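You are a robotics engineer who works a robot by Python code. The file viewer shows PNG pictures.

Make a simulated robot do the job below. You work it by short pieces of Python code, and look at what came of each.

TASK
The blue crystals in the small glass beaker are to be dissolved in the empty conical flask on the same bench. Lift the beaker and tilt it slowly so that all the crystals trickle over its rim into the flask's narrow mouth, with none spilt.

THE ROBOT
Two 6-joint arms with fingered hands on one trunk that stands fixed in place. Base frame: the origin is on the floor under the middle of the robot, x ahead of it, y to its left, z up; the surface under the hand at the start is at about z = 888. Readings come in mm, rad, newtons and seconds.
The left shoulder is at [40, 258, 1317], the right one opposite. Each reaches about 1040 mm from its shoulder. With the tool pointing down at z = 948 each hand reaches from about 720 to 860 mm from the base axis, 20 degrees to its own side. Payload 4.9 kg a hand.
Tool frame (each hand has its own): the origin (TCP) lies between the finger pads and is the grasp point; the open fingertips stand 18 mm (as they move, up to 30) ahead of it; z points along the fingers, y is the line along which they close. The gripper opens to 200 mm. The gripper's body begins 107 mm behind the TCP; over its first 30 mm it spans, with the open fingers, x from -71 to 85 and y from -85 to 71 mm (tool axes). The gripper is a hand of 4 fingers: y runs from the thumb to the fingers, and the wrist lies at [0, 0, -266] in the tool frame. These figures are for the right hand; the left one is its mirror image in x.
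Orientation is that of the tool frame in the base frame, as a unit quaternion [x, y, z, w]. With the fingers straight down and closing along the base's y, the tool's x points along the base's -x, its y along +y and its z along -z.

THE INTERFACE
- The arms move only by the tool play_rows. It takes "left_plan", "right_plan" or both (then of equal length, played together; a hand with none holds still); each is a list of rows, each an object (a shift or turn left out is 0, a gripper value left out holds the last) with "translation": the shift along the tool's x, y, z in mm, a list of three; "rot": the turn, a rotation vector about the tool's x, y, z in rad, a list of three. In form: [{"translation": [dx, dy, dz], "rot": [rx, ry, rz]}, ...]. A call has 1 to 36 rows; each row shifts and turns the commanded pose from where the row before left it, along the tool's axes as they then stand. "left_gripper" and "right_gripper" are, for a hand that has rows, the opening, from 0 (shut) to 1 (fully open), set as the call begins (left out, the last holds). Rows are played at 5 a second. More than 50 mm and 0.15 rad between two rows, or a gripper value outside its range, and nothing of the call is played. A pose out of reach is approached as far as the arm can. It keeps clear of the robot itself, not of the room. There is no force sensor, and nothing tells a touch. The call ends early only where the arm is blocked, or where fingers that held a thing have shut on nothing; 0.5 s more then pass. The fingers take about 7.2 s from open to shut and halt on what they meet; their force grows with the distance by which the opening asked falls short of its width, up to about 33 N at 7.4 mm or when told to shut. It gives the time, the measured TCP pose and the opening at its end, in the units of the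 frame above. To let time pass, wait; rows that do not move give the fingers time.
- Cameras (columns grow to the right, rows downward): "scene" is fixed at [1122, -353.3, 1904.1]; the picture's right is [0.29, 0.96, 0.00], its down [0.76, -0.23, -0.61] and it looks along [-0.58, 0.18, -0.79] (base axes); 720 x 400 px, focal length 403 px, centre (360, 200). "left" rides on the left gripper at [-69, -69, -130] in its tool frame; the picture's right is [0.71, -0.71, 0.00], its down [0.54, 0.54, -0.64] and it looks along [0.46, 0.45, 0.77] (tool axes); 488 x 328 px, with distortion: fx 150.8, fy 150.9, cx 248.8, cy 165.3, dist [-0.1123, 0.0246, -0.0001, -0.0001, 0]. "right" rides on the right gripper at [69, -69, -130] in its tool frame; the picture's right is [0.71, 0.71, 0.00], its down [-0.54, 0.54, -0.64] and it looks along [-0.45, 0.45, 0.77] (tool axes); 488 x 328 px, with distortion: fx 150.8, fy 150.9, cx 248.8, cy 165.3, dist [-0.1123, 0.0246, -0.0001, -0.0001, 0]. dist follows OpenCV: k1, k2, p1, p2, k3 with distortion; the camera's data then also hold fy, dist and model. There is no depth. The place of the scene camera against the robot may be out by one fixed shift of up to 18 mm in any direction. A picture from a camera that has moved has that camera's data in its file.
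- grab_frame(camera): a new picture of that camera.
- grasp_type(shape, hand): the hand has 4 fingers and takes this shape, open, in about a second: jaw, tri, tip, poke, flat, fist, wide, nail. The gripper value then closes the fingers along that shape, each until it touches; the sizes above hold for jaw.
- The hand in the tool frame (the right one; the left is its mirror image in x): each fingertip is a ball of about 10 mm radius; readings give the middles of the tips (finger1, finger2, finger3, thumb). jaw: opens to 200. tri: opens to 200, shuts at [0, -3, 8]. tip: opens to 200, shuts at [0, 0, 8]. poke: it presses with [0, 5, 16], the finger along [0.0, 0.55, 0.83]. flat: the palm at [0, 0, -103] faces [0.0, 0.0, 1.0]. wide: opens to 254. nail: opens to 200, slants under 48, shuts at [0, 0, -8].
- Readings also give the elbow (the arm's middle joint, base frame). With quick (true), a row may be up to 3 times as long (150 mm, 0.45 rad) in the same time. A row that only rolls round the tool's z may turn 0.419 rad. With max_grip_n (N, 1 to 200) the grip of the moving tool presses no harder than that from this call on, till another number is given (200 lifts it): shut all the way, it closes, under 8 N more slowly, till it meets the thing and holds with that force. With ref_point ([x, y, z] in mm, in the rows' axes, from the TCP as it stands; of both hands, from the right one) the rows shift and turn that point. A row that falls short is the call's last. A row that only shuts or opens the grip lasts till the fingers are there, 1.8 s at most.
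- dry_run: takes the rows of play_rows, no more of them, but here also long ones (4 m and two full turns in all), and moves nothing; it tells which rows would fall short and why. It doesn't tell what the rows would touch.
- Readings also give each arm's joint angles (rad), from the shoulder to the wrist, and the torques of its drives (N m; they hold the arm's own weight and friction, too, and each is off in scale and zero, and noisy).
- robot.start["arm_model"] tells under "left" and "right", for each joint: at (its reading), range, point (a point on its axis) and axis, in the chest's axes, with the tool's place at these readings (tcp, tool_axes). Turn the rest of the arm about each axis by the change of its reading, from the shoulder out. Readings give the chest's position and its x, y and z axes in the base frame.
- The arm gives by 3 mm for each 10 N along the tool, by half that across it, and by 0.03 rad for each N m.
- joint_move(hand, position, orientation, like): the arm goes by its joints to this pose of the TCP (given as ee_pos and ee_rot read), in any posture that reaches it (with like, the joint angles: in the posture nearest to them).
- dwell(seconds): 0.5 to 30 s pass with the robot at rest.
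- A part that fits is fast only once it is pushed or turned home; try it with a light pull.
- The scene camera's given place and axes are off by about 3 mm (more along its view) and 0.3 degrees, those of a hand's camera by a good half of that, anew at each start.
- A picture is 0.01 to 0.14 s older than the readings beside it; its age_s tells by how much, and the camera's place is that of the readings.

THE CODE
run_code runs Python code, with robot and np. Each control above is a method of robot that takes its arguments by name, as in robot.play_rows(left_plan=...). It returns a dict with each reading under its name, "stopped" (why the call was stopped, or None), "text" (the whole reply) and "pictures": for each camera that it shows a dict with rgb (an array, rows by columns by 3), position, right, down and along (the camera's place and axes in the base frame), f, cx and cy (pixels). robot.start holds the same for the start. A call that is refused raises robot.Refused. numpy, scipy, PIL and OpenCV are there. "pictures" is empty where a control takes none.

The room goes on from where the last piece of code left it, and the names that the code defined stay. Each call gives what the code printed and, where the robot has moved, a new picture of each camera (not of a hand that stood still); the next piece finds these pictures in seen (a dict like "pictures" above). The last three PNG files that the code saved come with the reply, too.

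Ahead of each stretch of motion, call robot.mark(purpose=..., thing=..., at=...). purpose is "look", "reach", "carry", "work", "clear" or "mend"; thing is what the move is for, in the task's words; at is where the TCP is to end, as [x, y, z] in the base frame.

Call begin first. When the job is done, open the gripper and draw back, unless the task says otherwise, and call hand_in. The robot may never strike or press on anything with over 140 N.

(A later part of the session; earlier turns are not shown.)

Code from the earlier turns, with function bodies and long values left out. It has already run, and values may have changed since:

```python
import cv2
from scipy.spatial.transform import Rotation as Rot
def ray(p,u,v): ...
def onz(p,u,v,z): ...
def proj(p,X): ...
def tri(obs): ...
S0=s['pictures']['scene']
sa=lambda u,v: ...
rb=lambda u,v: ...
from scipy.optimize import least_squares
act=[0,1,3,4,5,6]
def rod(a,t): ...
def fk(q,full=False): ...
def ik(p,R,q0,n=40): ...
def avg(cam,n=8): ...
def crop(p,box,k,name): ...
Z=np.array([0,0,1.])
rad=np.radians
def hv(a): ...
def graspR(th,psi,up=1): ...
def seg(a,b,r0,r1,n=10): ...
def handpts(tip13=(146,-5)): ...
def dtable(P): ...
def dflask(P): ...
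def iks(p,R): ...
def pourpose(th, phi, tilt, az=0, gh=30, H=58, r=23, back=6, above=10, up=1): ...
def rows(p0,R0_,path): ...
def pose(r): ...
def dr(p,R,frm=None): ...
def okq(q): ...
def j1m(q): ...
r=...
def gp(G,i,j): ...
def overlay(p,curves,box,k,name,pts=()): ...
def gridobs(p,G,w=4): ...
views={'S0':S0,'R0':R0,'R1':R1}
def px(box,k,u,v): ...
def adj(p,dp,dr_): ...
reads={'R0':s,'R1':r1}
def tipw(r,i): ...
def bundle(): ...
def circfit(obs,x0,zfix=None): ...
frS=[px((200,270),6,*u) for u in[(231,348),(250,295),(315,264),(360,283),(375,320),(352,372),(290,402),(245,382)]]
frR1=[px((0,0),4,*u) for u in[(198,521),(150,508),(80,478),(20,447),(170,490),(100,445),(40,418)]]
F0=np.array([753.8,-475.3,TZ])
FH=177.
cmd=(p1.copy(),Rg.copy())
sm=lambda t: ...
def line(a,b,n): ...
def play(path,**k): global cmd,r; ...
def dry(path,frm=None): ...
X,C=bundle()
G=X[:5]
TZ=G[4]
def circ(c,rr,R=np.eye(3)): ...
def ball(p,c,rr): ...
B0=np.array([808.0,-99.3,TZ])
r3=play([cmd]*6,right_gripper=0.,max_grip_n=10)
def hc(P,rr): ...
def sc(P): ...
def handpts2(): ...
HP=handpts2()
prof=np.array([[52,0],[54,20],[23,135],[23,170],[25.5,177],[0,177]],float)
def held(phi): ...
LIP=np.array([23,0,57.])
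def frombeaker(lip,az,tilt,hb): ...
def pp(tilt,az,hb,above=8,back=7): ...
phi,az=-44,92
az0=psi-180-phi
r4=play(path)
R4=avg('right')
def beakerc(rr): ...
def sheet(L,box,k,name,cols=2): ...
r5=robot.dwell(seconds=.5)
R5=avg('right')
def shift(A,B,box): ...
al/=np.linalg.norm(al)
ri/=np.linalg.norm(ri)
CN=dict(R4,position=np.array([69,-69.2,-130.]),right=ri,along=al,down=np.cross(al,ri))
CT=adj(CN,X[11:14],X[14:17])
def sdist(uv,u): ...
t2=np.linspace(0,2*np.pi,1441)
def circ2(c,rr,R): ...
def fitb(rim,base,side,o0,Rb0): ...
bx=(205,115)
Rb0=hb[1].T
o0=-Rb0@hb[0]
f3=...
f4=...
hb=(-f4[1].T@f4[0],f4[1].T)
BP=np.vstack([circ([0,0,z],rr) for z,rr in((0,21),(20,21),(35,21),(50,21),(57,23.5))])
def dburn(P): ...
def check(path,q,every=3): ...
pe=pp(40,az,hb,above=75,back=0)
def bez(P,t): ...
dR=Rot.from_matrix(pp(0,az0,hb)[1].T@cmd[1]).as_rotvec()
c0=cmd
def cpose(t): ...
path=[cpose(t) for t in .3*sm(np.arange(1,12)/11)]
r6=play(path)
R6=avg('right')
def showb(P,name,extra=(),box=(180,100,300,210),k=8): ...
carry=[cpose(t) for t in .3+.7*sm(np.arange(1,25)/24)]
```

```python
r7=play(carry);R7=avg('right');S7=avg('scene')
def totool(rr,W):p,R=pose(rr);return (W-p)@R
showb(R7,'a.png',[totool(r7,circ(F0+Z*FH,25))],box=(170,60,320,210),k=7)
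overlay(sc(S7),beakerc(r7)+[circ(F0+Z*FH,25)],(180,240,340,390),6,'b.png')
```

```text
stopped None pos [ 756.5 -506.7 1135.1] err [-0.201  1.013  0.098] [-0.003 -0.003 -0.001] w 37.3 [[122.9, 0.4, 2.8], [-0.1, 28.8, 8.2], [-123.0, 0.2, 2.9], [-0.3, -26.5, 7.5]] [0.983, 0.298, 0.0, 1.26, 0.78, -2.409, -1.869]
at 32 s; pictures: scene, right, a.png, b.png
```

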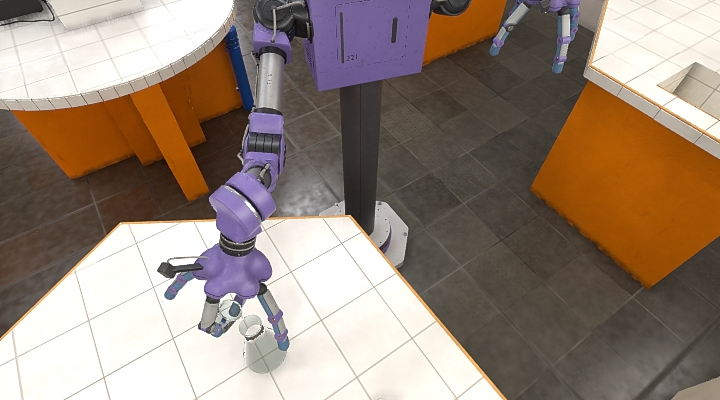

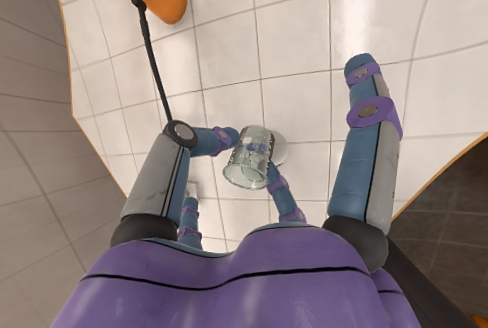

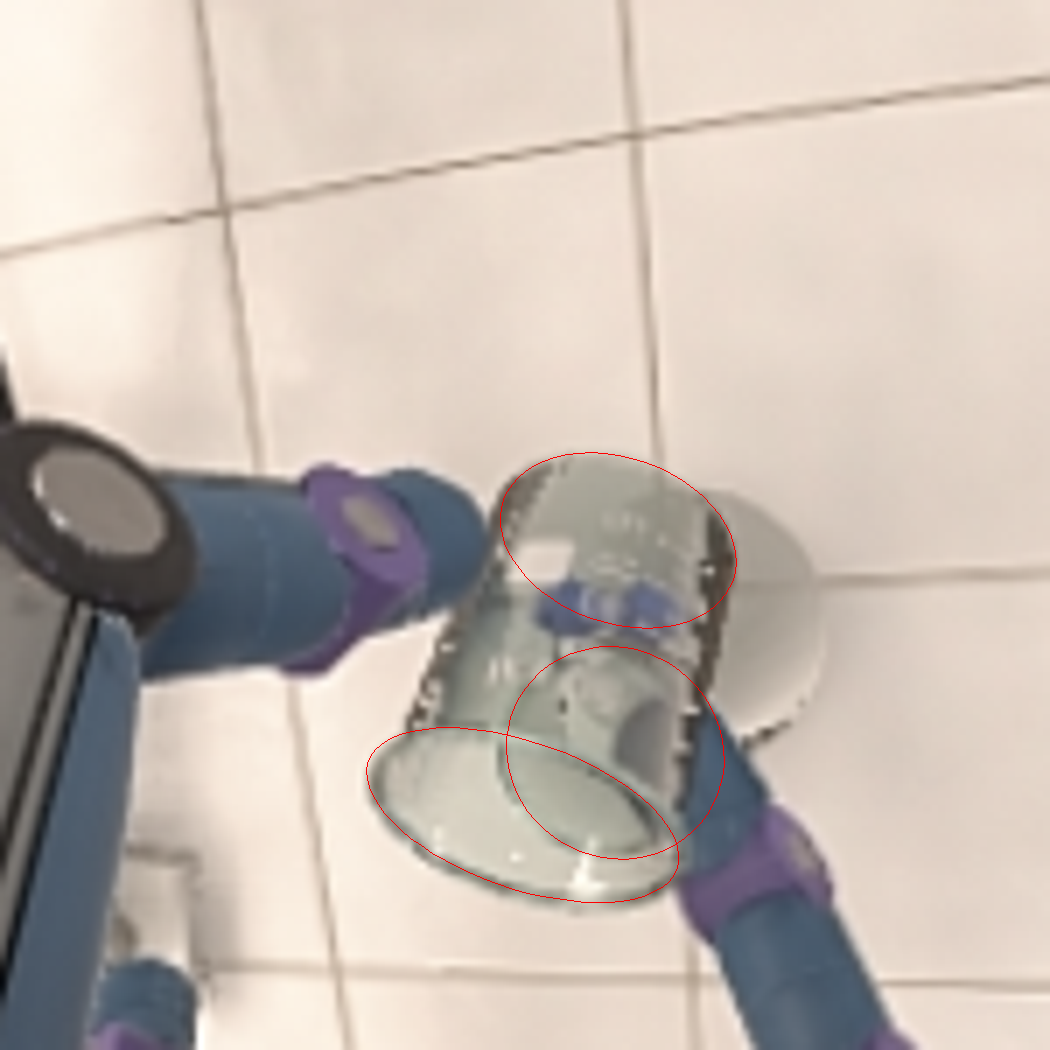

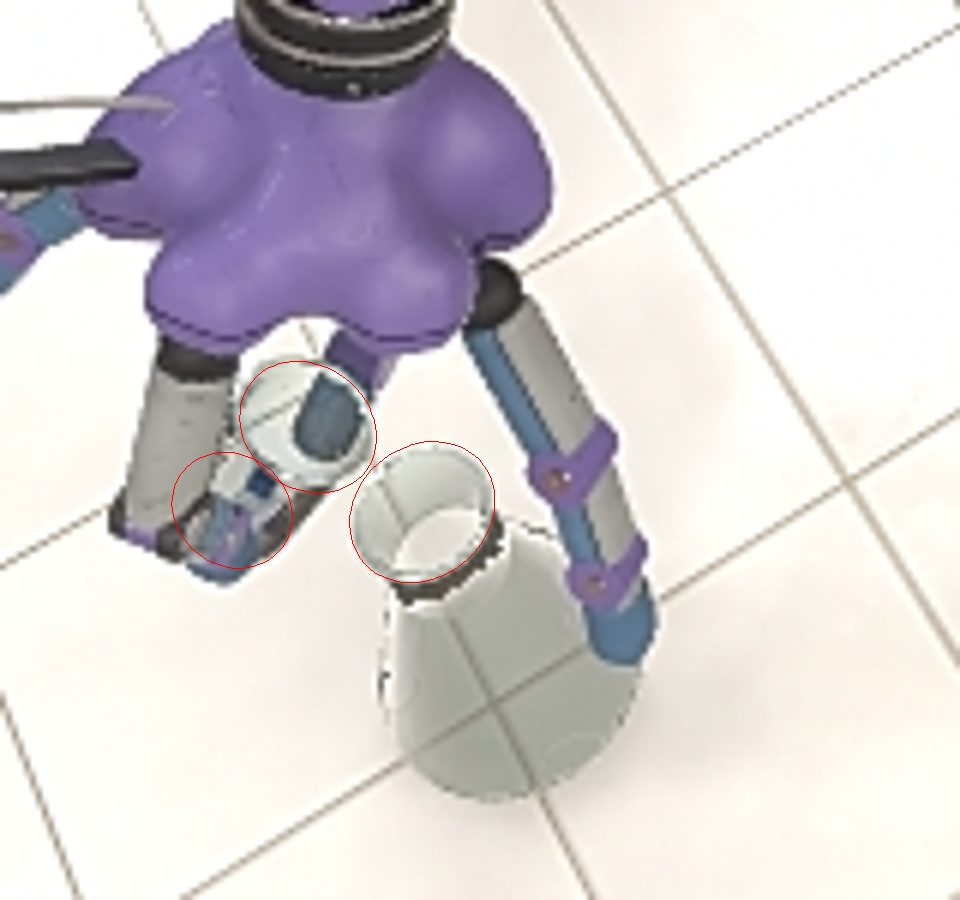

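```python
views.update(R4=R4,R6=R6,R7=R7);reads.update(R4=r4,R6=r6,R7=r7)
GO={k:gridobs(dict(C[k],rgb=v['rgb']) if k in C else hc(v,reads[k]),G,2.5) for k,v in views.items()}
X,C=bundle();G=X[:5]
frR7=[px((170,60),7,*u) for u in[(497,750),(515,800),(560,842),(615,858),(600,643),(545,660)]]
fx,e=circfit([(C['S0'],frS),(C['R1'],frR1),(C['R7'],frR7)],[754,-475,1065,25]);print(fx,e)
overlay(C['R4'],[circ(fx[:3],fx[3])],(0,40,130,150),8,'a.png');overlay(C['R1'],[circ(fx[:3],fx[3]),circ(fx[:3]-5*Z,fx[3])],(0,80,80,140),14,'b.png');crop(R7,(215,120,295,200),12,'c.png')
def spin(hb,d):M=rod(Z,rad(d));return M@hb[0],M@hb[1]
for d in(-4,0,4,8):
    o=[];h2=spin(hb,d)
    for tilt in(80,90,105,120,130,140):
        p,R=pp(tilt,az,h2);P=HP[:,:3]@R.T+p;c=dflask(P)-HP[:,3]
        o.append('%3.0f/%3.0f/%3.0f t%3.0f'%(c[:44].min(),c[44:88].min(),c[88:].min(),(P[:,2]-TZ-HP[:,3]).min()))
    print(d,' | '.join(o))
```

```text
G [ 719.062 -328.345    0.292  164.905  887.408] scene [-12.641   8.43   -8.683   0.     -0.005   0.   ] hand [ 0.359 -1.17  -0.622  0.001  0.    -0.002] 
 [[-0.799  0.109 -0.941 -0.001  0.001  0.001]
 [-0.035  0.607  0.406  0.001 -0.001  0.001]
 [ 0.254  0.052 -0.517 -0.    -0.     0.   ]
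 [-0.426 -0.238  0.618 -0.001 -0.002 -0.001]
 [ 0.541 -0.757  0.157 -0.    -0.001 -0.001]
 [-0.378  0.648  0.176 -0.003  0.001  0.   ]] rms 0.5900901427853625 tips [ 0.3  0.4 -0.2  0.6 -0.7 -1.4  0.6 -1.3 -0.6 -0.5  0.1 -0.5  0.4  0.2
  1.7 -0.6 -0.1  0.1  0.7  0.7 -0.4 -1.  -0.4 -0.8]
[ 754.814 -475.739 1065.694   25.169] [-0.5 -0.4 -0.3 -0.1  0.1 -0.5 -0.4 -0.6  0.3  1.1  1.5  1.   0.1  1.6
  1.6  0.4 -0.1 -0.4 -0.1  0.2  0.2]
-4  43/  1/ 59 t126 |  41/  2/ 56 t122 |  37/  3/ 54 t119 |  27/  5/ 48 t 97 |  19/  6/ 35 t 56 |  10/  7/ 22 t 17
0  42/  2/ 60 t120 |  40/  3/ 57 t116 |  32/  5/ 55 t114 |  22/  7/ 50 t101 |  15/  8/ 38 t 60 |   6/  9/ 24 t 21
4  39/  4/ 61 t115 |  34/  5/ 58 t111 |  26/  7/ 55 t108 |  17/  9/ 51 t105 |  10/ 10/ 40 t 64 |   2/ 10/ 26 t 24
8  32/  6/ 62 t110 |  27/  7/ 59 t106 |  20/  9/ 56 t104 |  12/ 11/ 52 t104 |   5/ 12/ 42 t 67 |  -2/ 12/ 29 t 26
at 32 s; pictures: a.png, b.png, c.png
```

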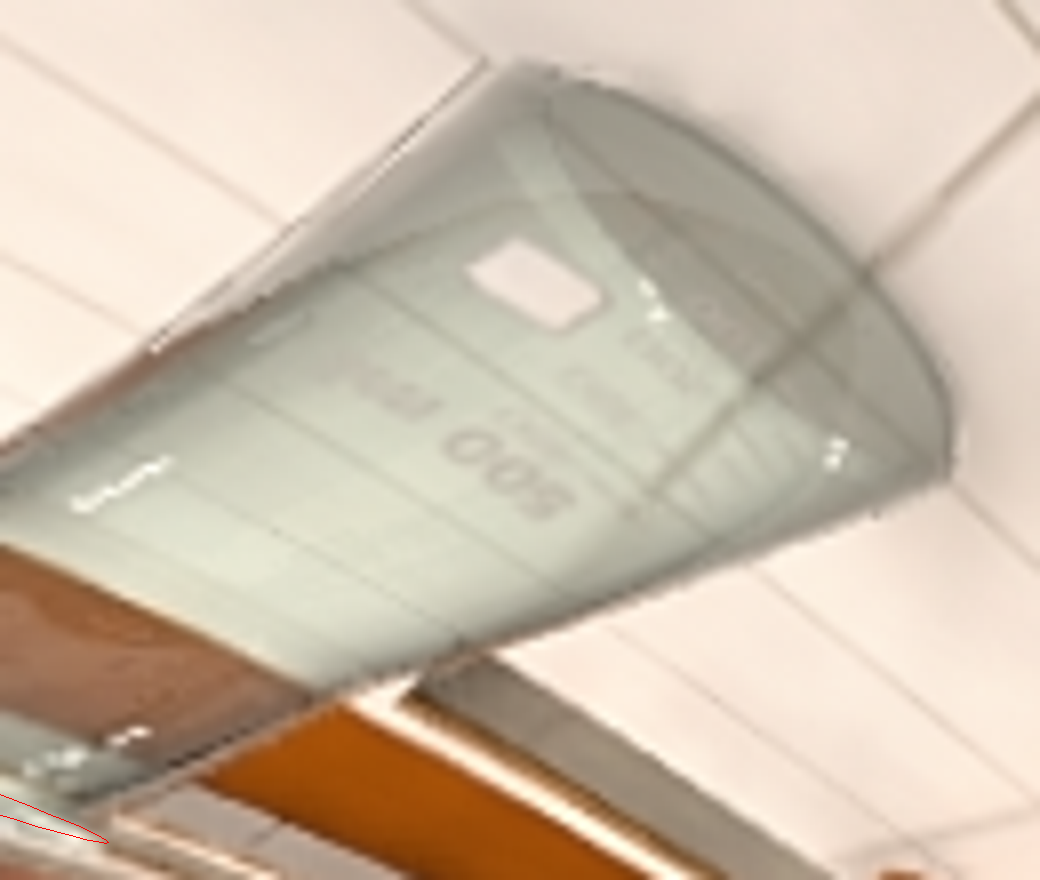

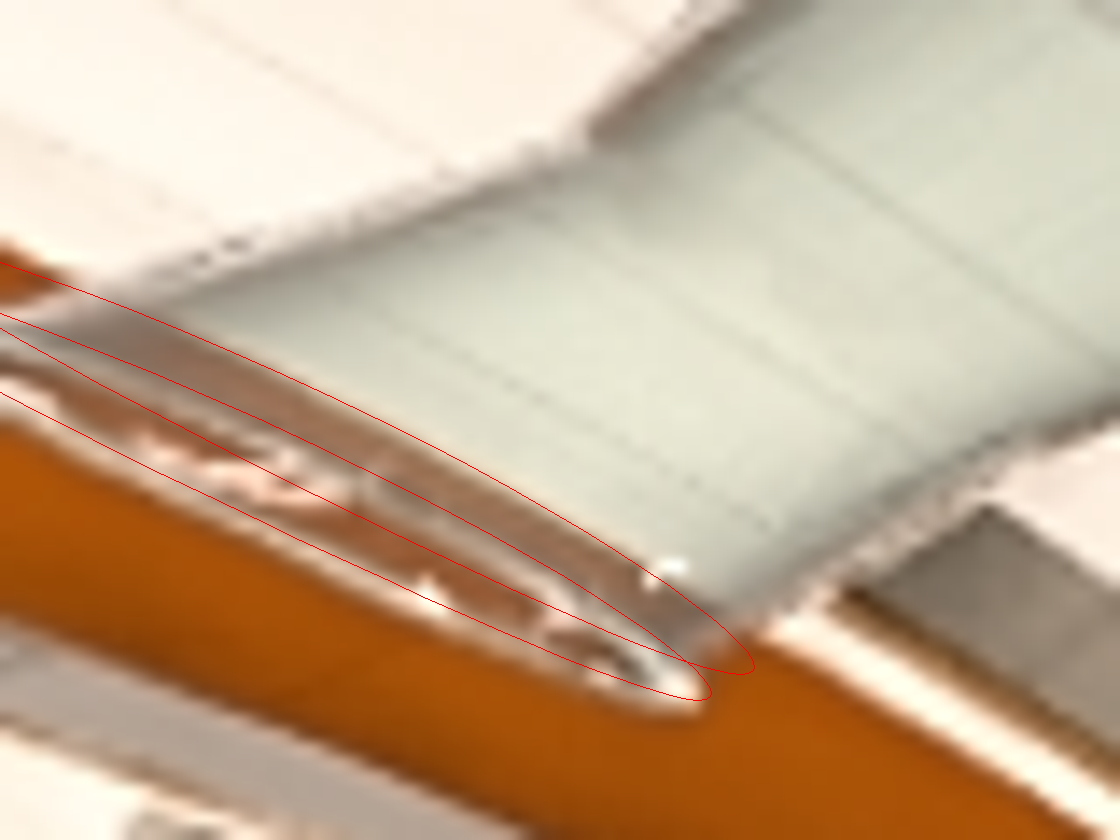

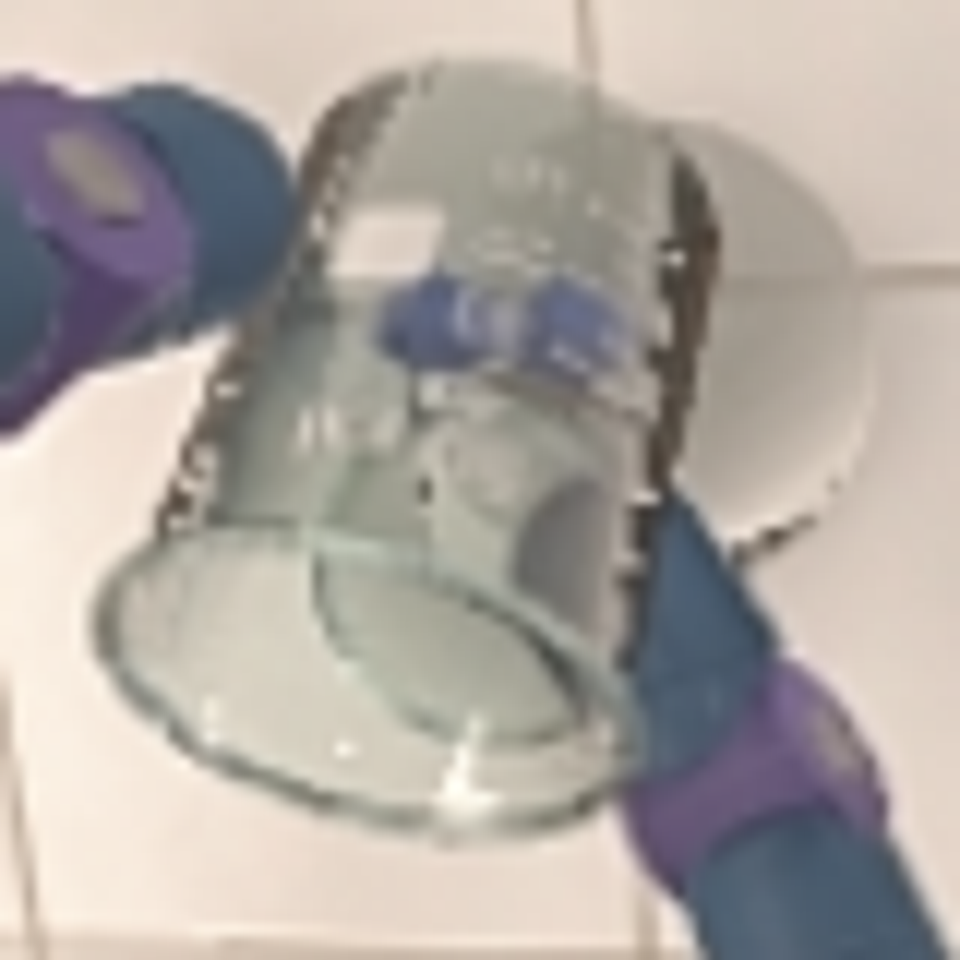

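```python
F0=np.array([754.8,-475.7,TZ]);FH=1067-TZ;prof[-2:,1]=FH
hb1=hb;hb=spin(hb1,4)
robot.mark(purpose='work',thing='pour the blue crystals into the conical flask',at=pp(125,az,hb)[0].tolist())
d0=cmd[0]-pp(40,az,hb1,73,0)[0];path=[]
for t in sm(np.arange(1,21)/20):
    p,R=pp(40+45*t,az,spin(hb1,4*t),73+(14-73)*t,7*t);path.append((p+d0*(1-t),R))
check(path,np.array(r['right_joint angles']));t=dry(path+[pp(a,az,hb) for a in range(90,140,5)]);print(t);assert 'every' in t
r8=play(path);R8=avg('right');S8=avg('scene')
def look(rr,P,S):
    showb(P,'a.png',[totool(rr,circ(F0+Z*(FH-1),25))],box=(200,110,300,220),k=9);crop(P,(200,110,300,220),9,'c.png')
    overlay(sc(S),beakerc(rr)+[circ(F0+Z*(FH-1),25)],(200,280,310,385),9,'b.png')
look(r8,R8,S8)
```

```text
2 [ 757. -508. 1133.] [ 0.97  0.28  1.27  0.71 -2.38 -1.91] st0.04 m0.62 flask 33/32 burner 200 table 212 
5 [ 757. -510. 1128.] [ 0.93  0.24  1.3   0.51 -2.3  -2.01] st0.08 m0.57 flask 27/32 burner 198 table 195 
8 [ 757. -511. 1121.] [ 0.87  0.17  1.33  0.23 -2.17 -2.15] st0.10 m0.49 flask 20/32 burner 198 table 174 
11 [ 757. -511. 1113.] [ 0.81  0.11  1.34 -0.06 -2.02 -2.26] st0.09 m0.42 flask 13/27 burner 199 table 152 
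14 [ 758. -510. 1106.] [ 0.76  0.07  1.33 -0.3  -1.89 -2.33] st0.07 m0.36 flask 8/21 burner 201 table 135 
17 [ 758. -509. 1102.] [ 0.73  0.04  1.31 -0.45 -1.8  -2.36] st0.04 m0.33 flask 6/15 burner 202 table 124 
19 [ 758. -509. 1101.] [ 0.72  0.03  1.3  -0.49 -1.78 -2.36] st0.01 m0.32 flask 6/14 burner 203 table 121 
every row is in reach
stopped None pos [ 758.2 -508.9 1101.4] err [0.554 0.004 0.859] [ 0.    -0.001  0.002] w 37.6 [[123.9, 0.6, 2.0], [-0.1, 28.8, 8.2], [-123.9, -0.5, 2.6], [-0.3, -26.5, 7.5]] [0.721, 0.035, 0.0, 1.306, -0.489, -1.784, -2.36]
at 37 s; pictures: scene, right, a.png, c.png, b.png
```

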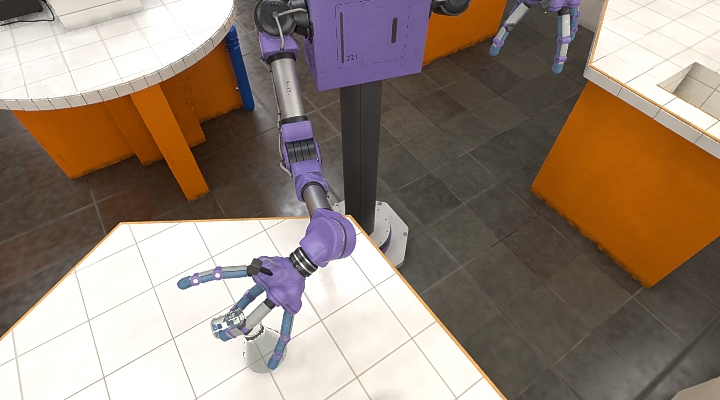

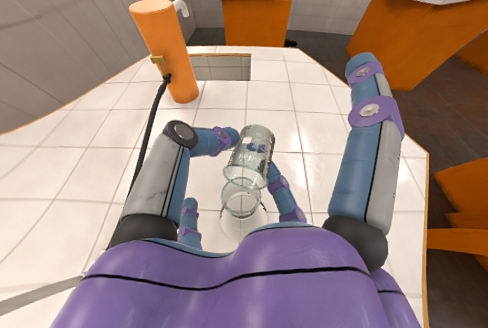

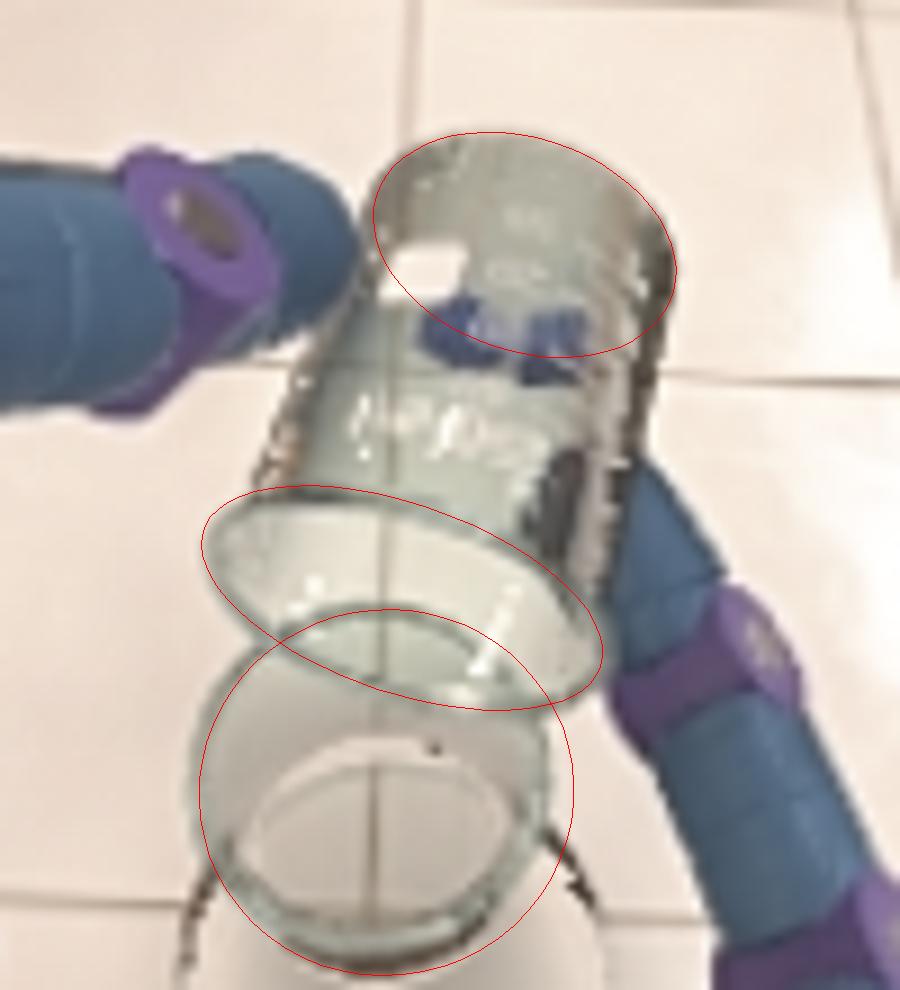

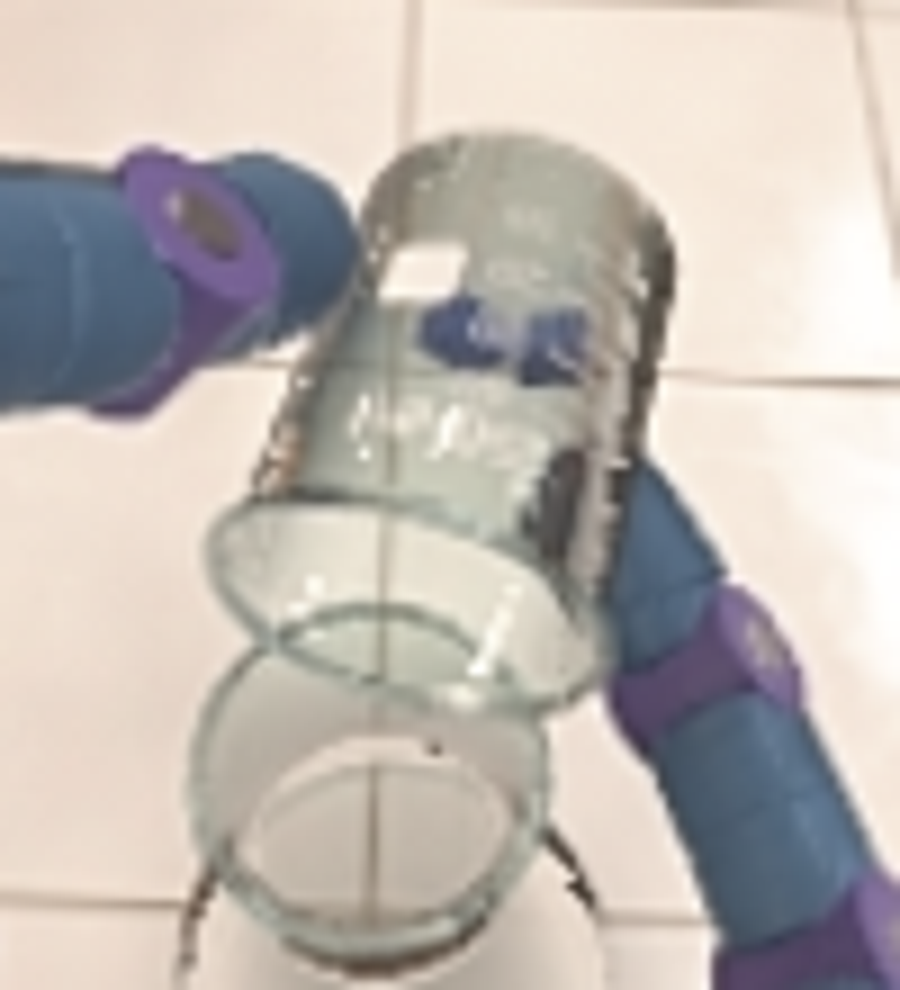

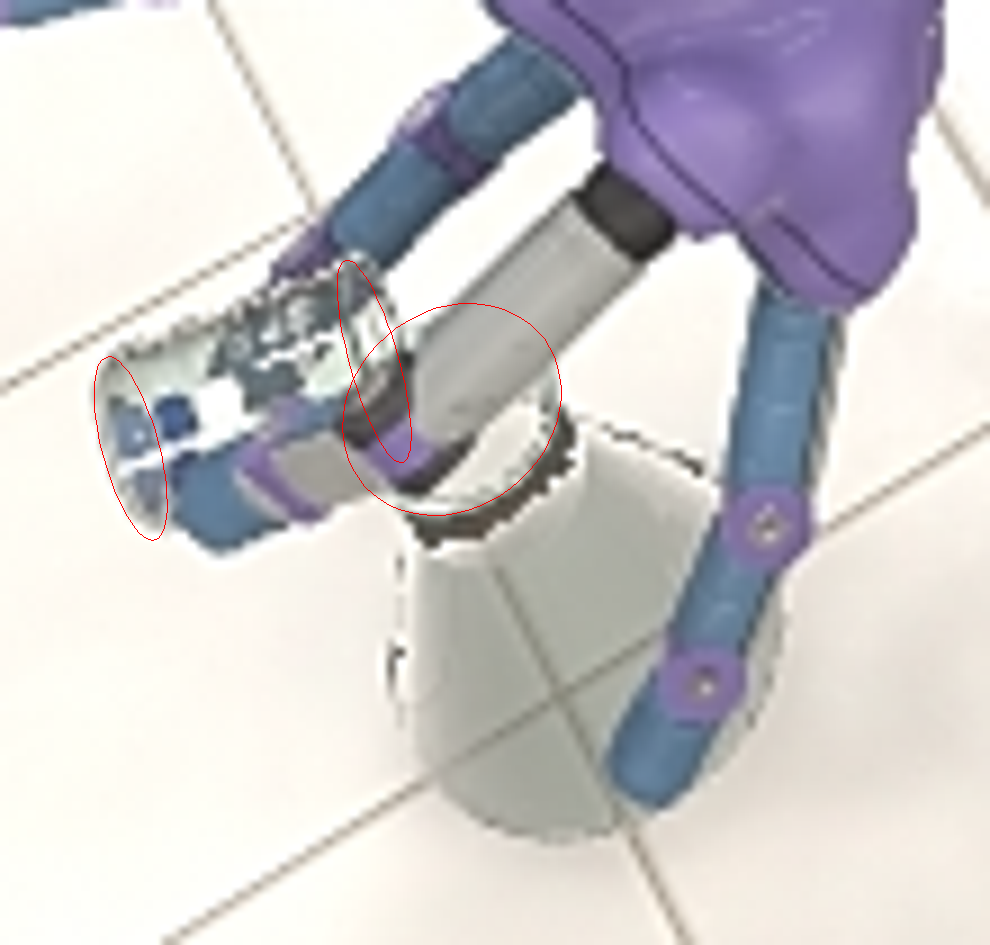

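```python
def camw(p,R):return dict(CT,position=p+R@CT['position'],right=R@CT['right'],down=R@CT['down'],along=R@CT['along'])
b8=(200,110);c8=camw(*cmd)
fr8=[px(b8,9,*u) for u in[(188,775),(205,695),(260,635),(375,601),(470,630),(540,720),(552,785),(525,868),(460,930),(370,952),(280,930),(215,865)]]
print(circfit([(c8,fr8)],[755,-475,1065,25],1065))
Rb=hb[1].T
f8=fitb([px(b8,9,*u) for u in[(206,545),(240,503),(330,492),(420,512),(520,565),(610,655),(580,700),(490,712),(380,688),(275,638)]],[px(b8,9,*u) for u in[(400,158),(440,137),(500,131),(570,148),(640,195)]],[px(b8,9,*u) for u in[(255,465),(310,345),(675,290),(648,430)]],-Rb@hb[0],Rb)
lipw=cmd[0]+cmd[1]@(f8[0]+f8[1]@LIP);print('lip',lipw,'axis',cmd[1]@f8[1][:,2])
for u in((462,332),(553,345)):
    o,d=ray(CT,*px(b8,9,*u));o=f8[1].T@(o-f8[0]);d=f8[1].T@d;print('crystal',o+d*(13.5-o[0])/d[0])
```

```text
(array([ 757.177, -477.07 , 1065.   ,   24.338]), array([-0. ,  0.4,  0.2, -0.2, -0.2, -0.3,  0.2,  0.2,  0.2, -0.1, -0.1,
       -0.4,  0. ]))
[ 0.438 -0.109 -0.715 -0.004  0.019] [-0.3  0.2  0.4  0.1 -0.8  0.4  0.3  0.  -0.2 -0.2  0.1  0.1  0.  -0.2
 -0.4  0.4 -0.  -0.4  0.6  0.1 -0.  -0.1 -0.   0.1]
lip [ 754.572 -482.666 1081.009] axis [-0.038  0.997  0.069]
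crystal [13.5   -6.371  6.842]
crystal [13.5    6.173  5.23 ]
at 37 s; pictures: none, as the robot has not moved
```

```python
F0=np.array([756.9,-476.8,TZ]);d0=cmd[0]-pp(85,az,hb,14,7)[0];path=[]
for t in np.arange(1,17)/16:
    u=sm(min(1,t*1.5));p,R=pp(85+18*(.5*t+.5*sm(t)),az,hb,14-5*u,7);path.append((p+d0*(1-u),R))
check(path,np.array(r['right_joint angles']),4)
r9=play(path);R9=avg('right',4);S9=avg('scene',4);look(r9,R9,S9)
```

```text
3 [ 758. -508. 1101.] [ 0.71  0.02  1.29 -0.58 -1.74 -2.36] st0.03 m0.30 flask 7/12 burner 203 table 118 
7 [ 759. -506. 1100.] [ 0.69  0.    1.26 -0.72 -1.67 -2.36] st0.04 m0.28 flask 6/9 burner 203 table 114 
11 [ 760. -504. 1101.] [ 0.67 -0.01  1.23 -0.85 -1.62 -2.34] st0.03 m0.26 flask 7/9 burner 204 table 112 
15 [ 759. -503. 1103.] [ 0.66 -0.02  1.21 -0.94 -1.59 -2.32] st0.02 m0.25 flask 7/9 burner 206 table 112 
stopped None pos [ 759.2 -502.  1102.2] err [-0.29   0.683 -0.506] [-0.001 -0.003  0.005] w 37.2 [[123.9, 0.6, 2.0], [0.0, 28.1, 8.5], [-123.9, -0.5, 2.6], [0.4, -28.4, 8.0]] [0.654, -0.016, 0.0, 1.218, -0.935, -1.581, -2.321]
at 40 s; pictures: scene, right, a.png, c.png, b.png
```

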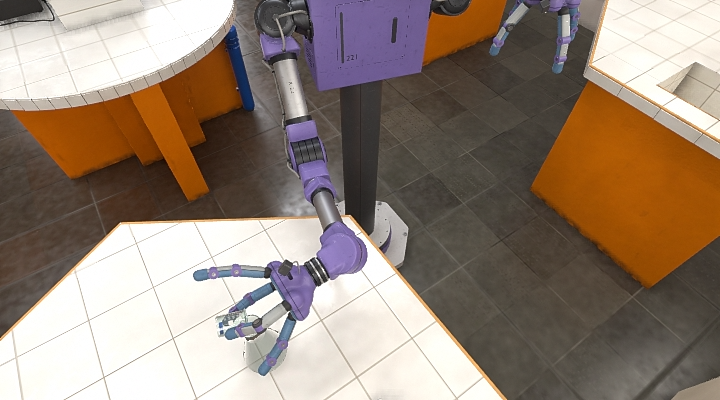

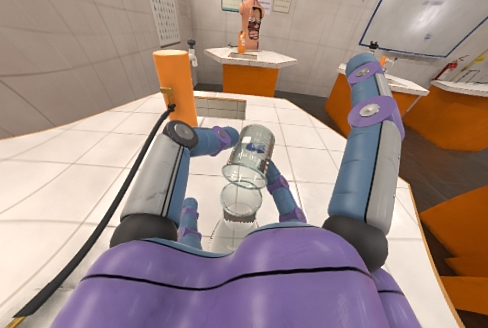

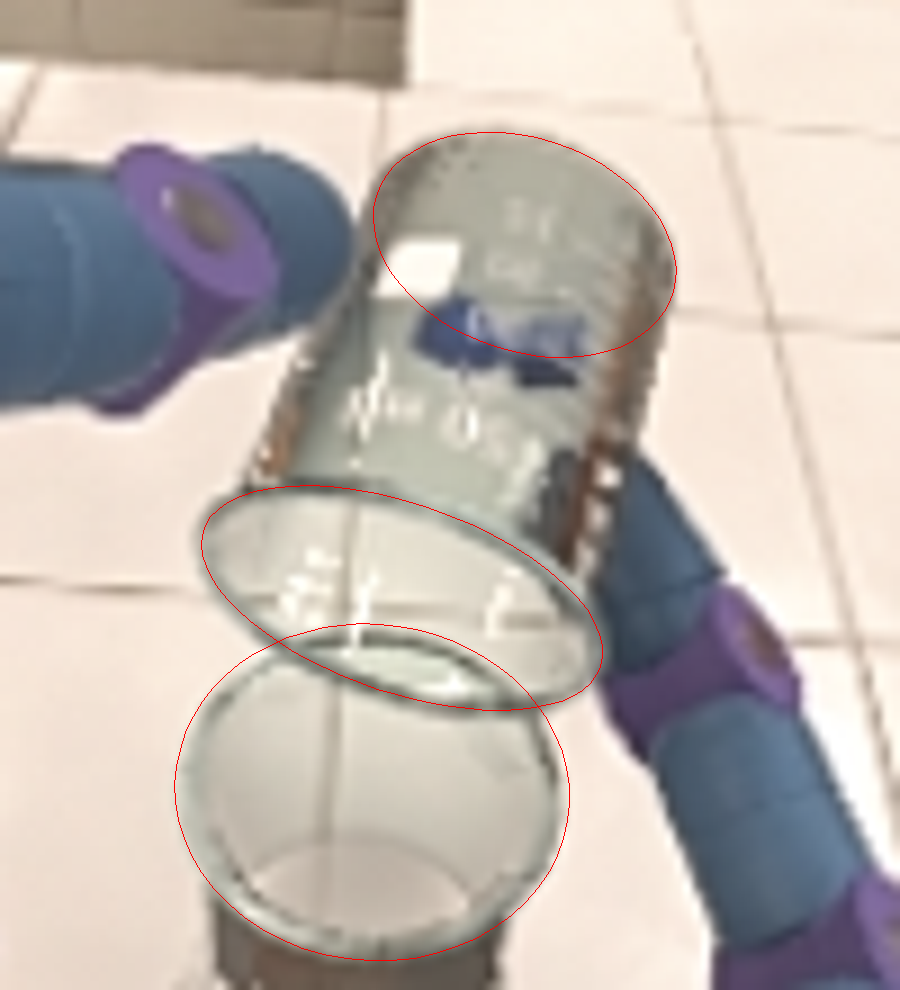

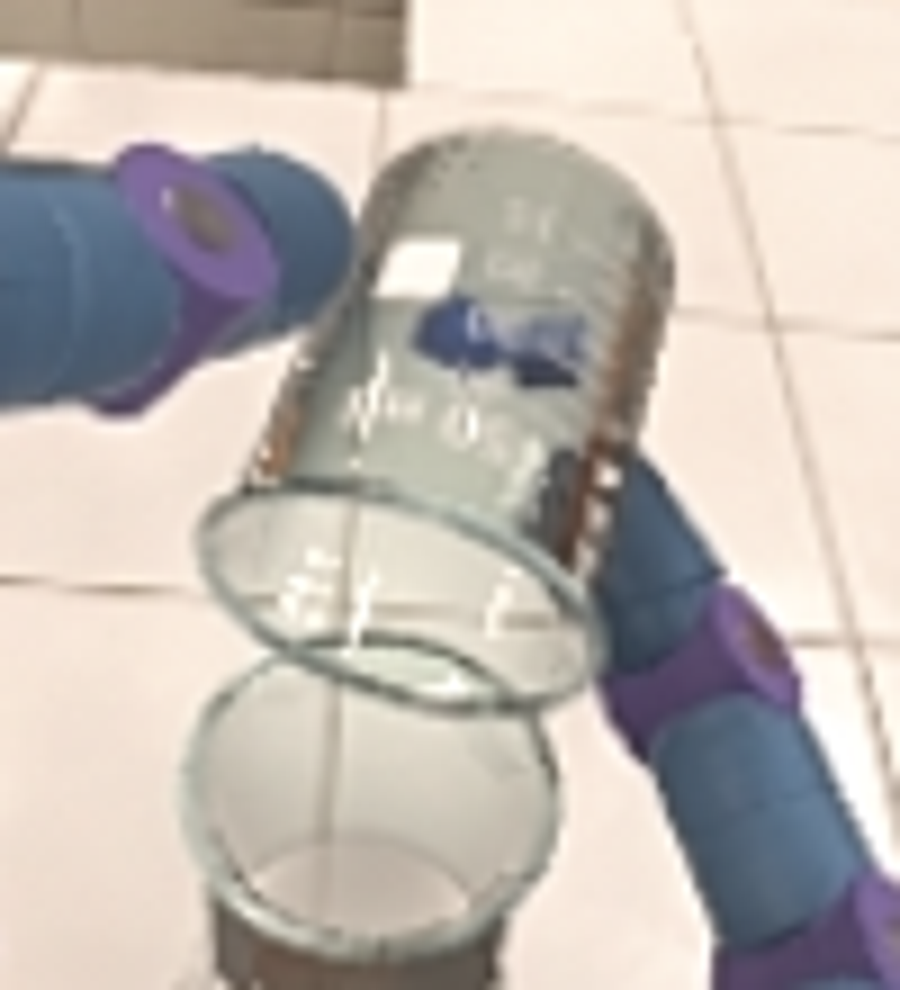

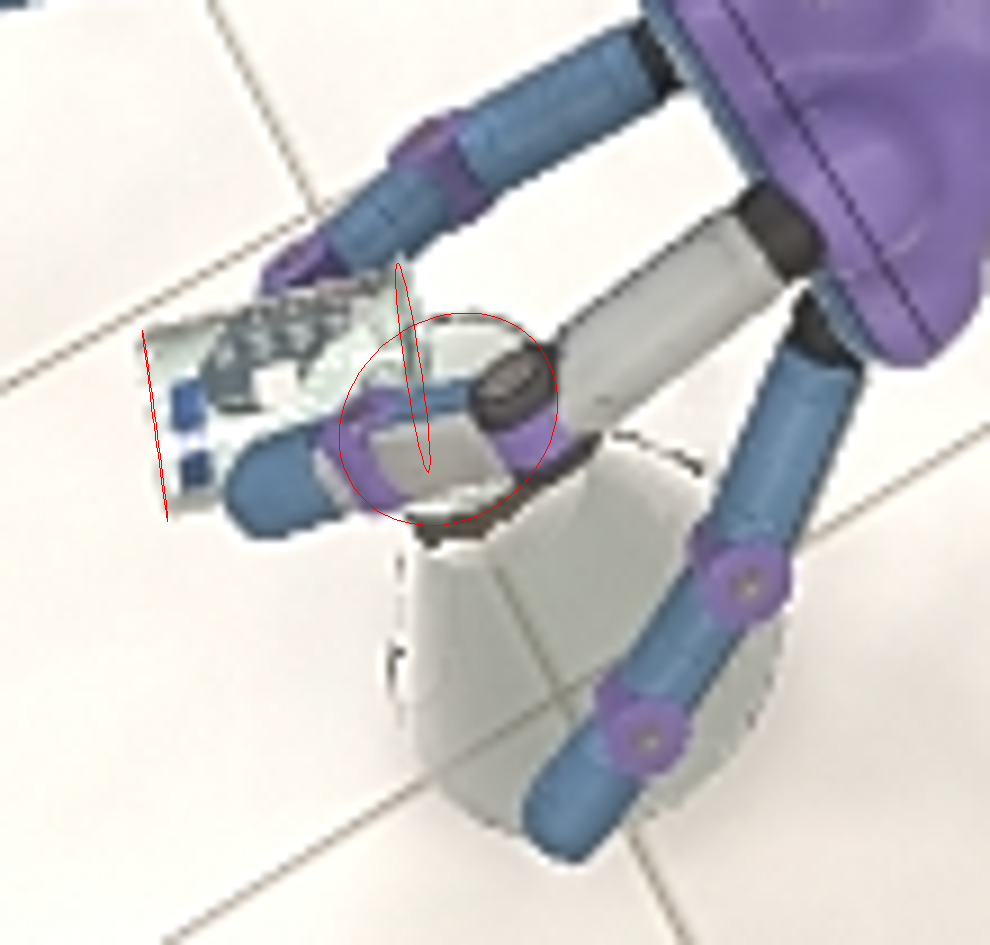

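```python
path=[pp(103+16*t,az,hb,9-3*min(1,2*t),7+min(1,2*t)) for t in np.arange(1,28)/27]
check(path,np.array(r['right_joint angles']),7)
r10=play(path);R10=avg('right',4);S10=avg('scene',4);look(r10,R10,S10)
```

```text
6 [ 759. -501. 1102.] [ 0.65 -0.02  1.18 -1.03 -1.55 -2.29] st0.01 m0.24 flask 7/7 burner 207 table 110 
13 [ 759. -500. 1102.] [ 0.64 -0.02  1.15 -1.13 -1.53 -2.26] st0.01 m0.24 flask 8/6 burner 204 table 109 
20 [ 759. -497. 1103.] [ 0.63 -0.02  1.12 -1.22 -1.52 -2.22] st0.01 m0.24 flask 8/6 burner 202 table 109 
26 [ 759. -496. 1104.] [ 0.63 -0.02  1.09 -1.29 -1.51 -2.18] st0.01 m0.24 flask 9/6 burner 200 table 108 
stopped None pos [ 759.1 -495.5 1103.8] err [-0.143  0.092 -0.097] [ 0.003  0.001 -0.002] w 37.3 [[123.9, 0.6, 2.0], [-1.7, 28.6, 7.5], [-123.9, -0.5, 2.6], [-0.6, -26.3, 7.7]] [0.627, -0.023, 0.0, 1.089, -1.288, -1.51, -2.187]
at 46 s; pictures: scene, right, a.png, c.png, b.png
```

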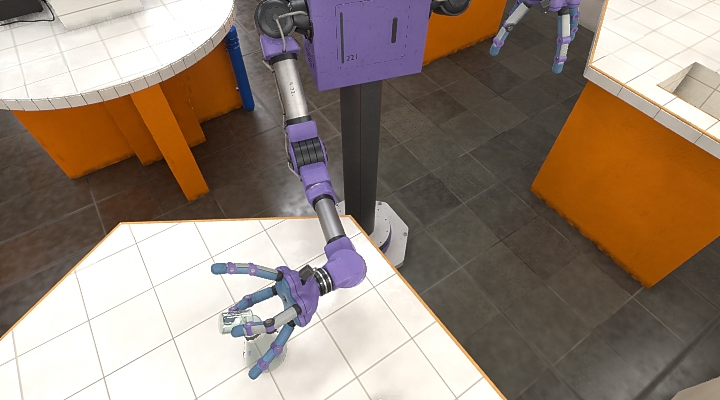

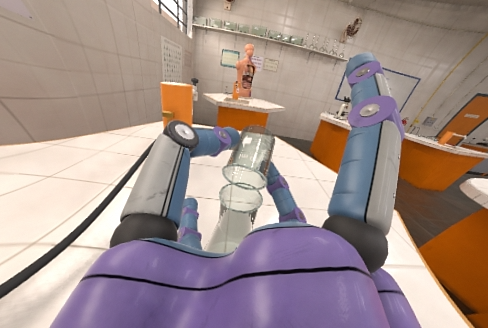

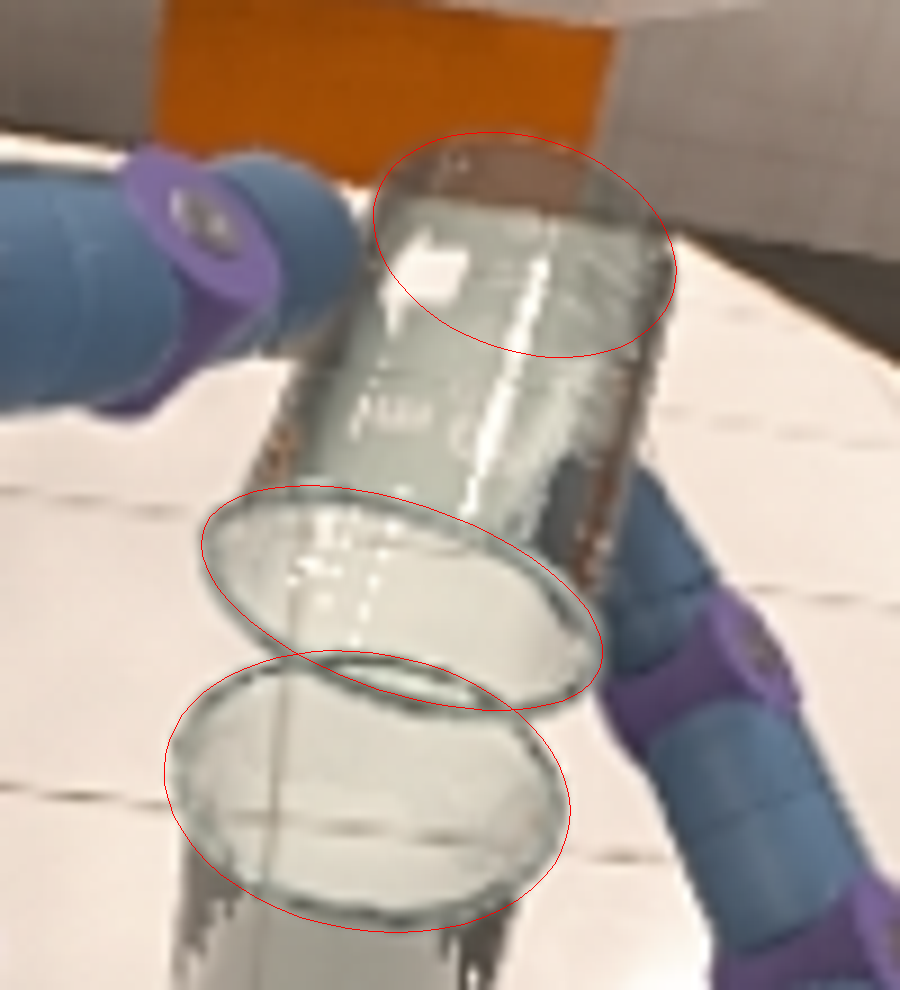

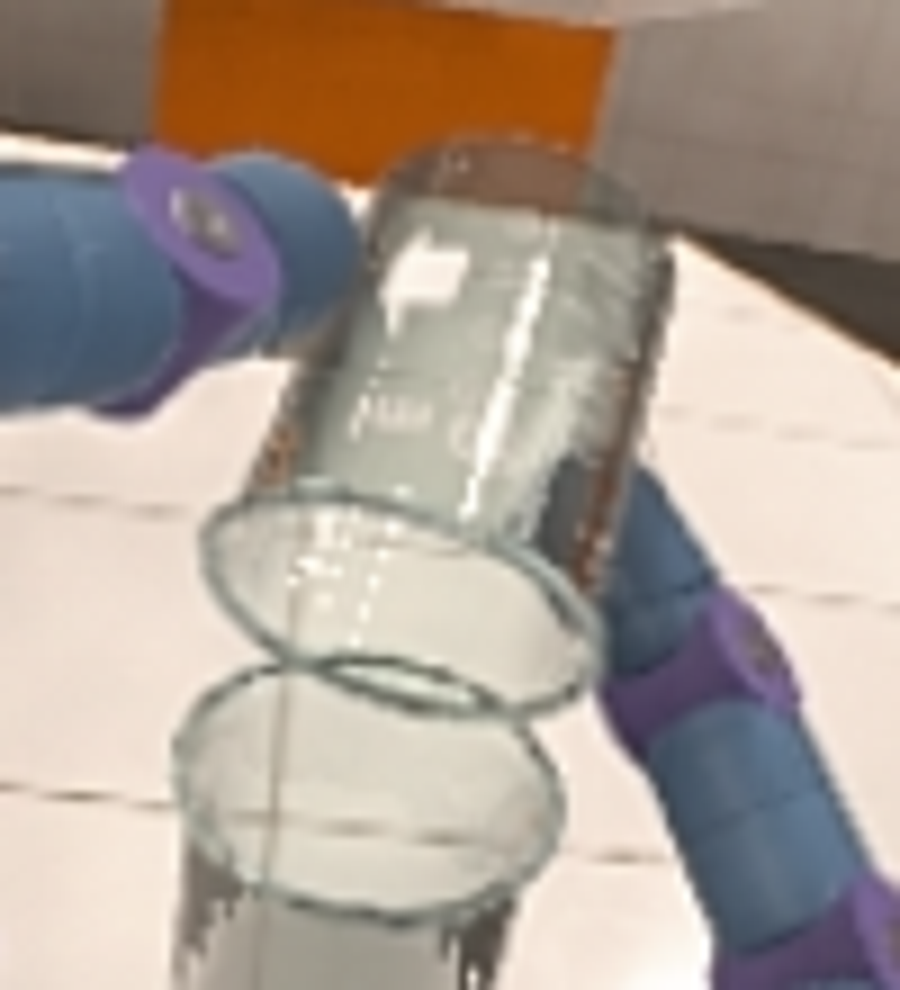

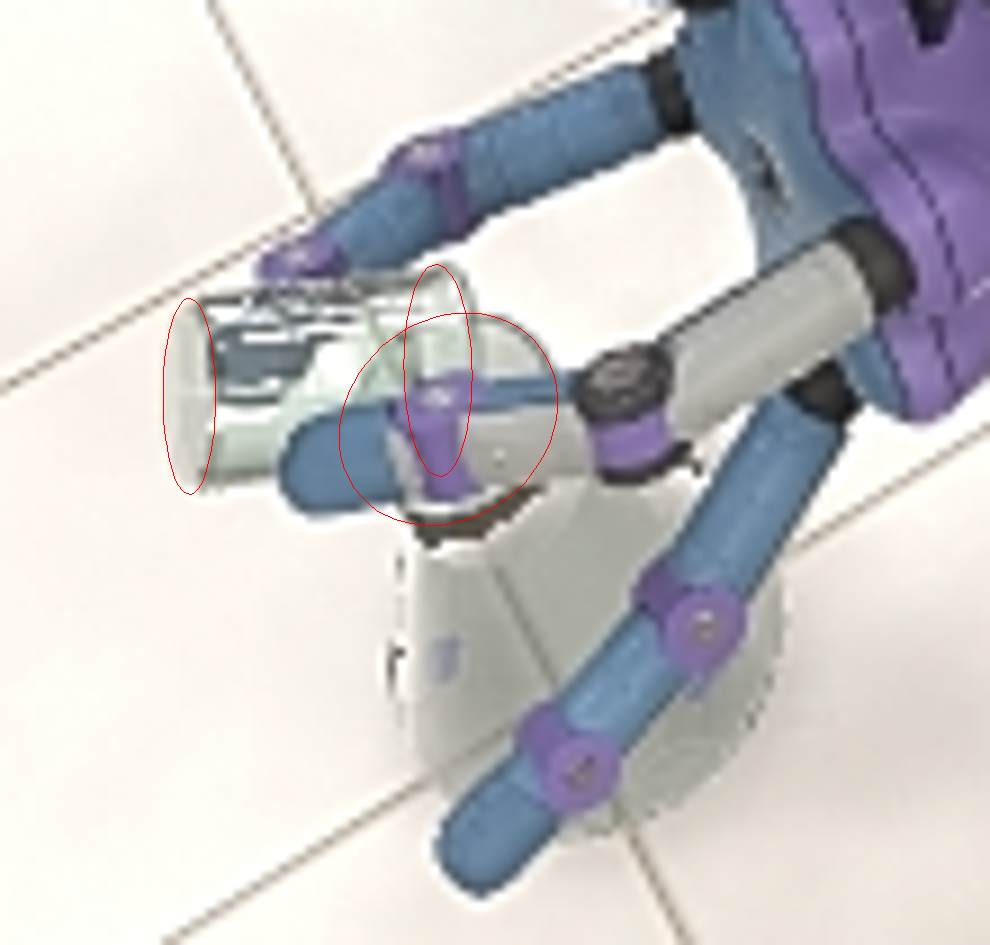

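```python
from scipy.interpolate import PchipInterpolator as PC
azd=az0-4
pd=frombeaker(B0+rod(Z,rad(azd))@LIP,azd,0,hb)
keys=np.array([np.r_[cmd[0],az,119],np.r_[pp(95,az,hb,32,7)[0],az-2,95],np.r_[758,-490,1142,az-12,52],np.r_[764,-385,1145,az-35,14],np.r_[784,-205,1100,azd+30,1],np.r_[pd[0]+[-2,-8,60],azd,0]])
f=PC([0,.17,.38,.58,.8,1],keys)
def ease(t,a=.15):return np.where(t<a,t*t/(2*a),np.where(t>1-a,1-a-(1-t)**2/(2*a),t-a/2))/(1-a)
path=[(k[:3],pp(k[4],k[3],hb)[1]) for k in f(ease(np.arange(1,37)/36))]
check(path,np.array(r['right_joint angles']),2)
rw=rows(*cmd,path);print(max(np.linalg.norm(x['rot']) for x in rw),max(np.linalg.norm(x['translation']) for x in rw),dry(path),pd[0])
```

```text
1 [ 759. -497. 1105.] [ 0.63 -0.02  1.1  -1.26 -1.51 -2.2 ] st0.02 m0.24 flask 9/7 burner 201 table 110 
3 [ 759. -501. 1110.] [ 0.64 -0.02  1.15 -1.16 -1.53 -2.26] st0.06 m0.24 flask 11/13 burner 205 table 116 
5 [ 760. -505. 1116.] [ 0.67 -0.02  1.2  -0.97 -1.59 -2.32] st0.11 m0.26 flask 14/22 burner 208 table 125 
7 [ 760. -506. 1123.] [ 0.73 -0.    1.24 -0.72 -1.72 -2.35] st0.13 m0.28 flask 19/32 burner 203 table 137 
9 [ 759. -504. 1130.] [ 0.82  0.03  1.25 -0.42 -1.92 -2.29] st0.16 m0.33 flask 26/44 burner 200 table 154 
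11 [ 758. -499. 1137.] [ 0.92  0.07  1.21 -0.06 -2.16 -2.12] st0.19 m0.41 flask 35/44 burner 194 table 176 
13 [ 758. -491. 1142.] [ 1.02  0.13  1.16  0.32 -2.37 -1.87] st0.19 m0.49 flask 41/40 burner 189 table 199 
15 [ 759. -474. 1143.] [ 1.08  0.19  1.11  0.7  -2.55 -1.57] st0.19 m0.55 flask 45/39 burner 181 table 222 
17 [ 761. -438. 1144.] [ 1.1   0.22  1.12  1.05 -2.69 -1.2 ] st0.18 m0.58 flask 60/43 burner 171 table 229 
19 [ 763. -394. 1145.] [ 1.07  0.21  1.2   1.22 -2.71 -0.91] st0.13 m0.57 flask 70/59 burner 165 table 218 
21 [ 767. -347. 1142.] [ 1.03  0.15  1.27  1.2  -2.68 -0.7 ] st0.10 m0.50 flask 91/92 burner 156 table 205 
23 [ 773. -288. 1130.] [ 0.98  0.03  1.33  1.01 -2.58 -0.54] st0.11 m0.37 flask 123/145 burner 142 table 186 
25 [ 780. -232. 1112.] [ 0.94 -0.11  1.33  0.74 -2.45 -0.42] st0.14 m0.23 flask 166/200 burner 130 table 164 
27 [ 787. -189. 1090.] [ 0.94 -0.21  1.26  0.51 -2.33 -0.29] st0.11 m0.12 flask 204/244 burner 120 table 141 
29 [ 794. -154. 1057.] [ 0.94 -0.29  1.13  0.32 -2.21 -0.14] st0.09 m0.05 flask 240/273 burner 109 table 107 
31 [ 801. -127. 1017.] [ 0.97 -0.33  0.96  0.18 -2.09  0.01] st0.09 m0.01 flask 264/290 burner 104 table 67 
33 [ 805. -113.  990.] [ 1.01 -0.34  0.82  0.12 -2.    0.12] st0.06 m0.01 flask 264/298 burner 107 table 45 
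35 [ 807. -109.  980.] [ 1.02 -0.34  0.76  0.1  -1.97  0.15] st0.01 m0.01 flask 263/300 burner 109 table 39 
0.14122917453063802 30.85325744548197 every row is in reach [ 808.932 -101.176  920.2  ]
at 46 s; pictures: scene
```

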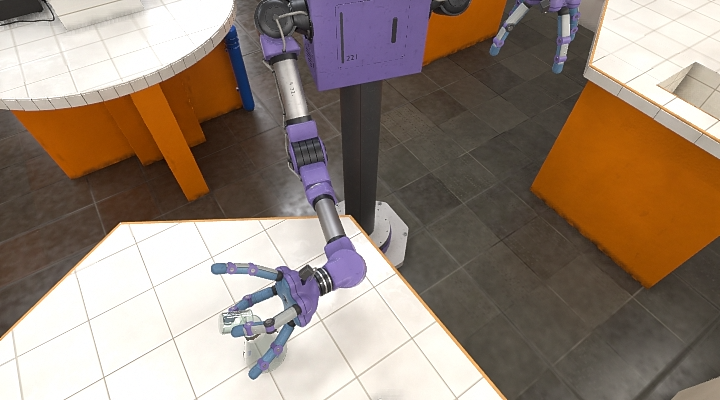

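```python
robot.mark(purpose='carry',thing='empty beaker back to its place',at=pd[0].tolist())
r11=play(path);R11=avg('right',4);S11=avg('scene',6);showb(R11,'a.png');sheet([S0,S11],(220,300,310,390),8,'b.png')
```

```text
stopped None pos [ 807.6 -109.1  981. ] err [0.668 0.076 0.8  ] [0.    0.002 0.003] w 37.9 [[121.2, -0.2, 4.1], [1.5, 28.7, 8.1], [-120.9, -0.7, 4.4], [0.0, -26.3, 6.7]] [1.026, -0.344, 0.0, 0.761, 0.103, -1.976, 0.152]
at 54 s; pictures: scene, right, a.png, b.png
```

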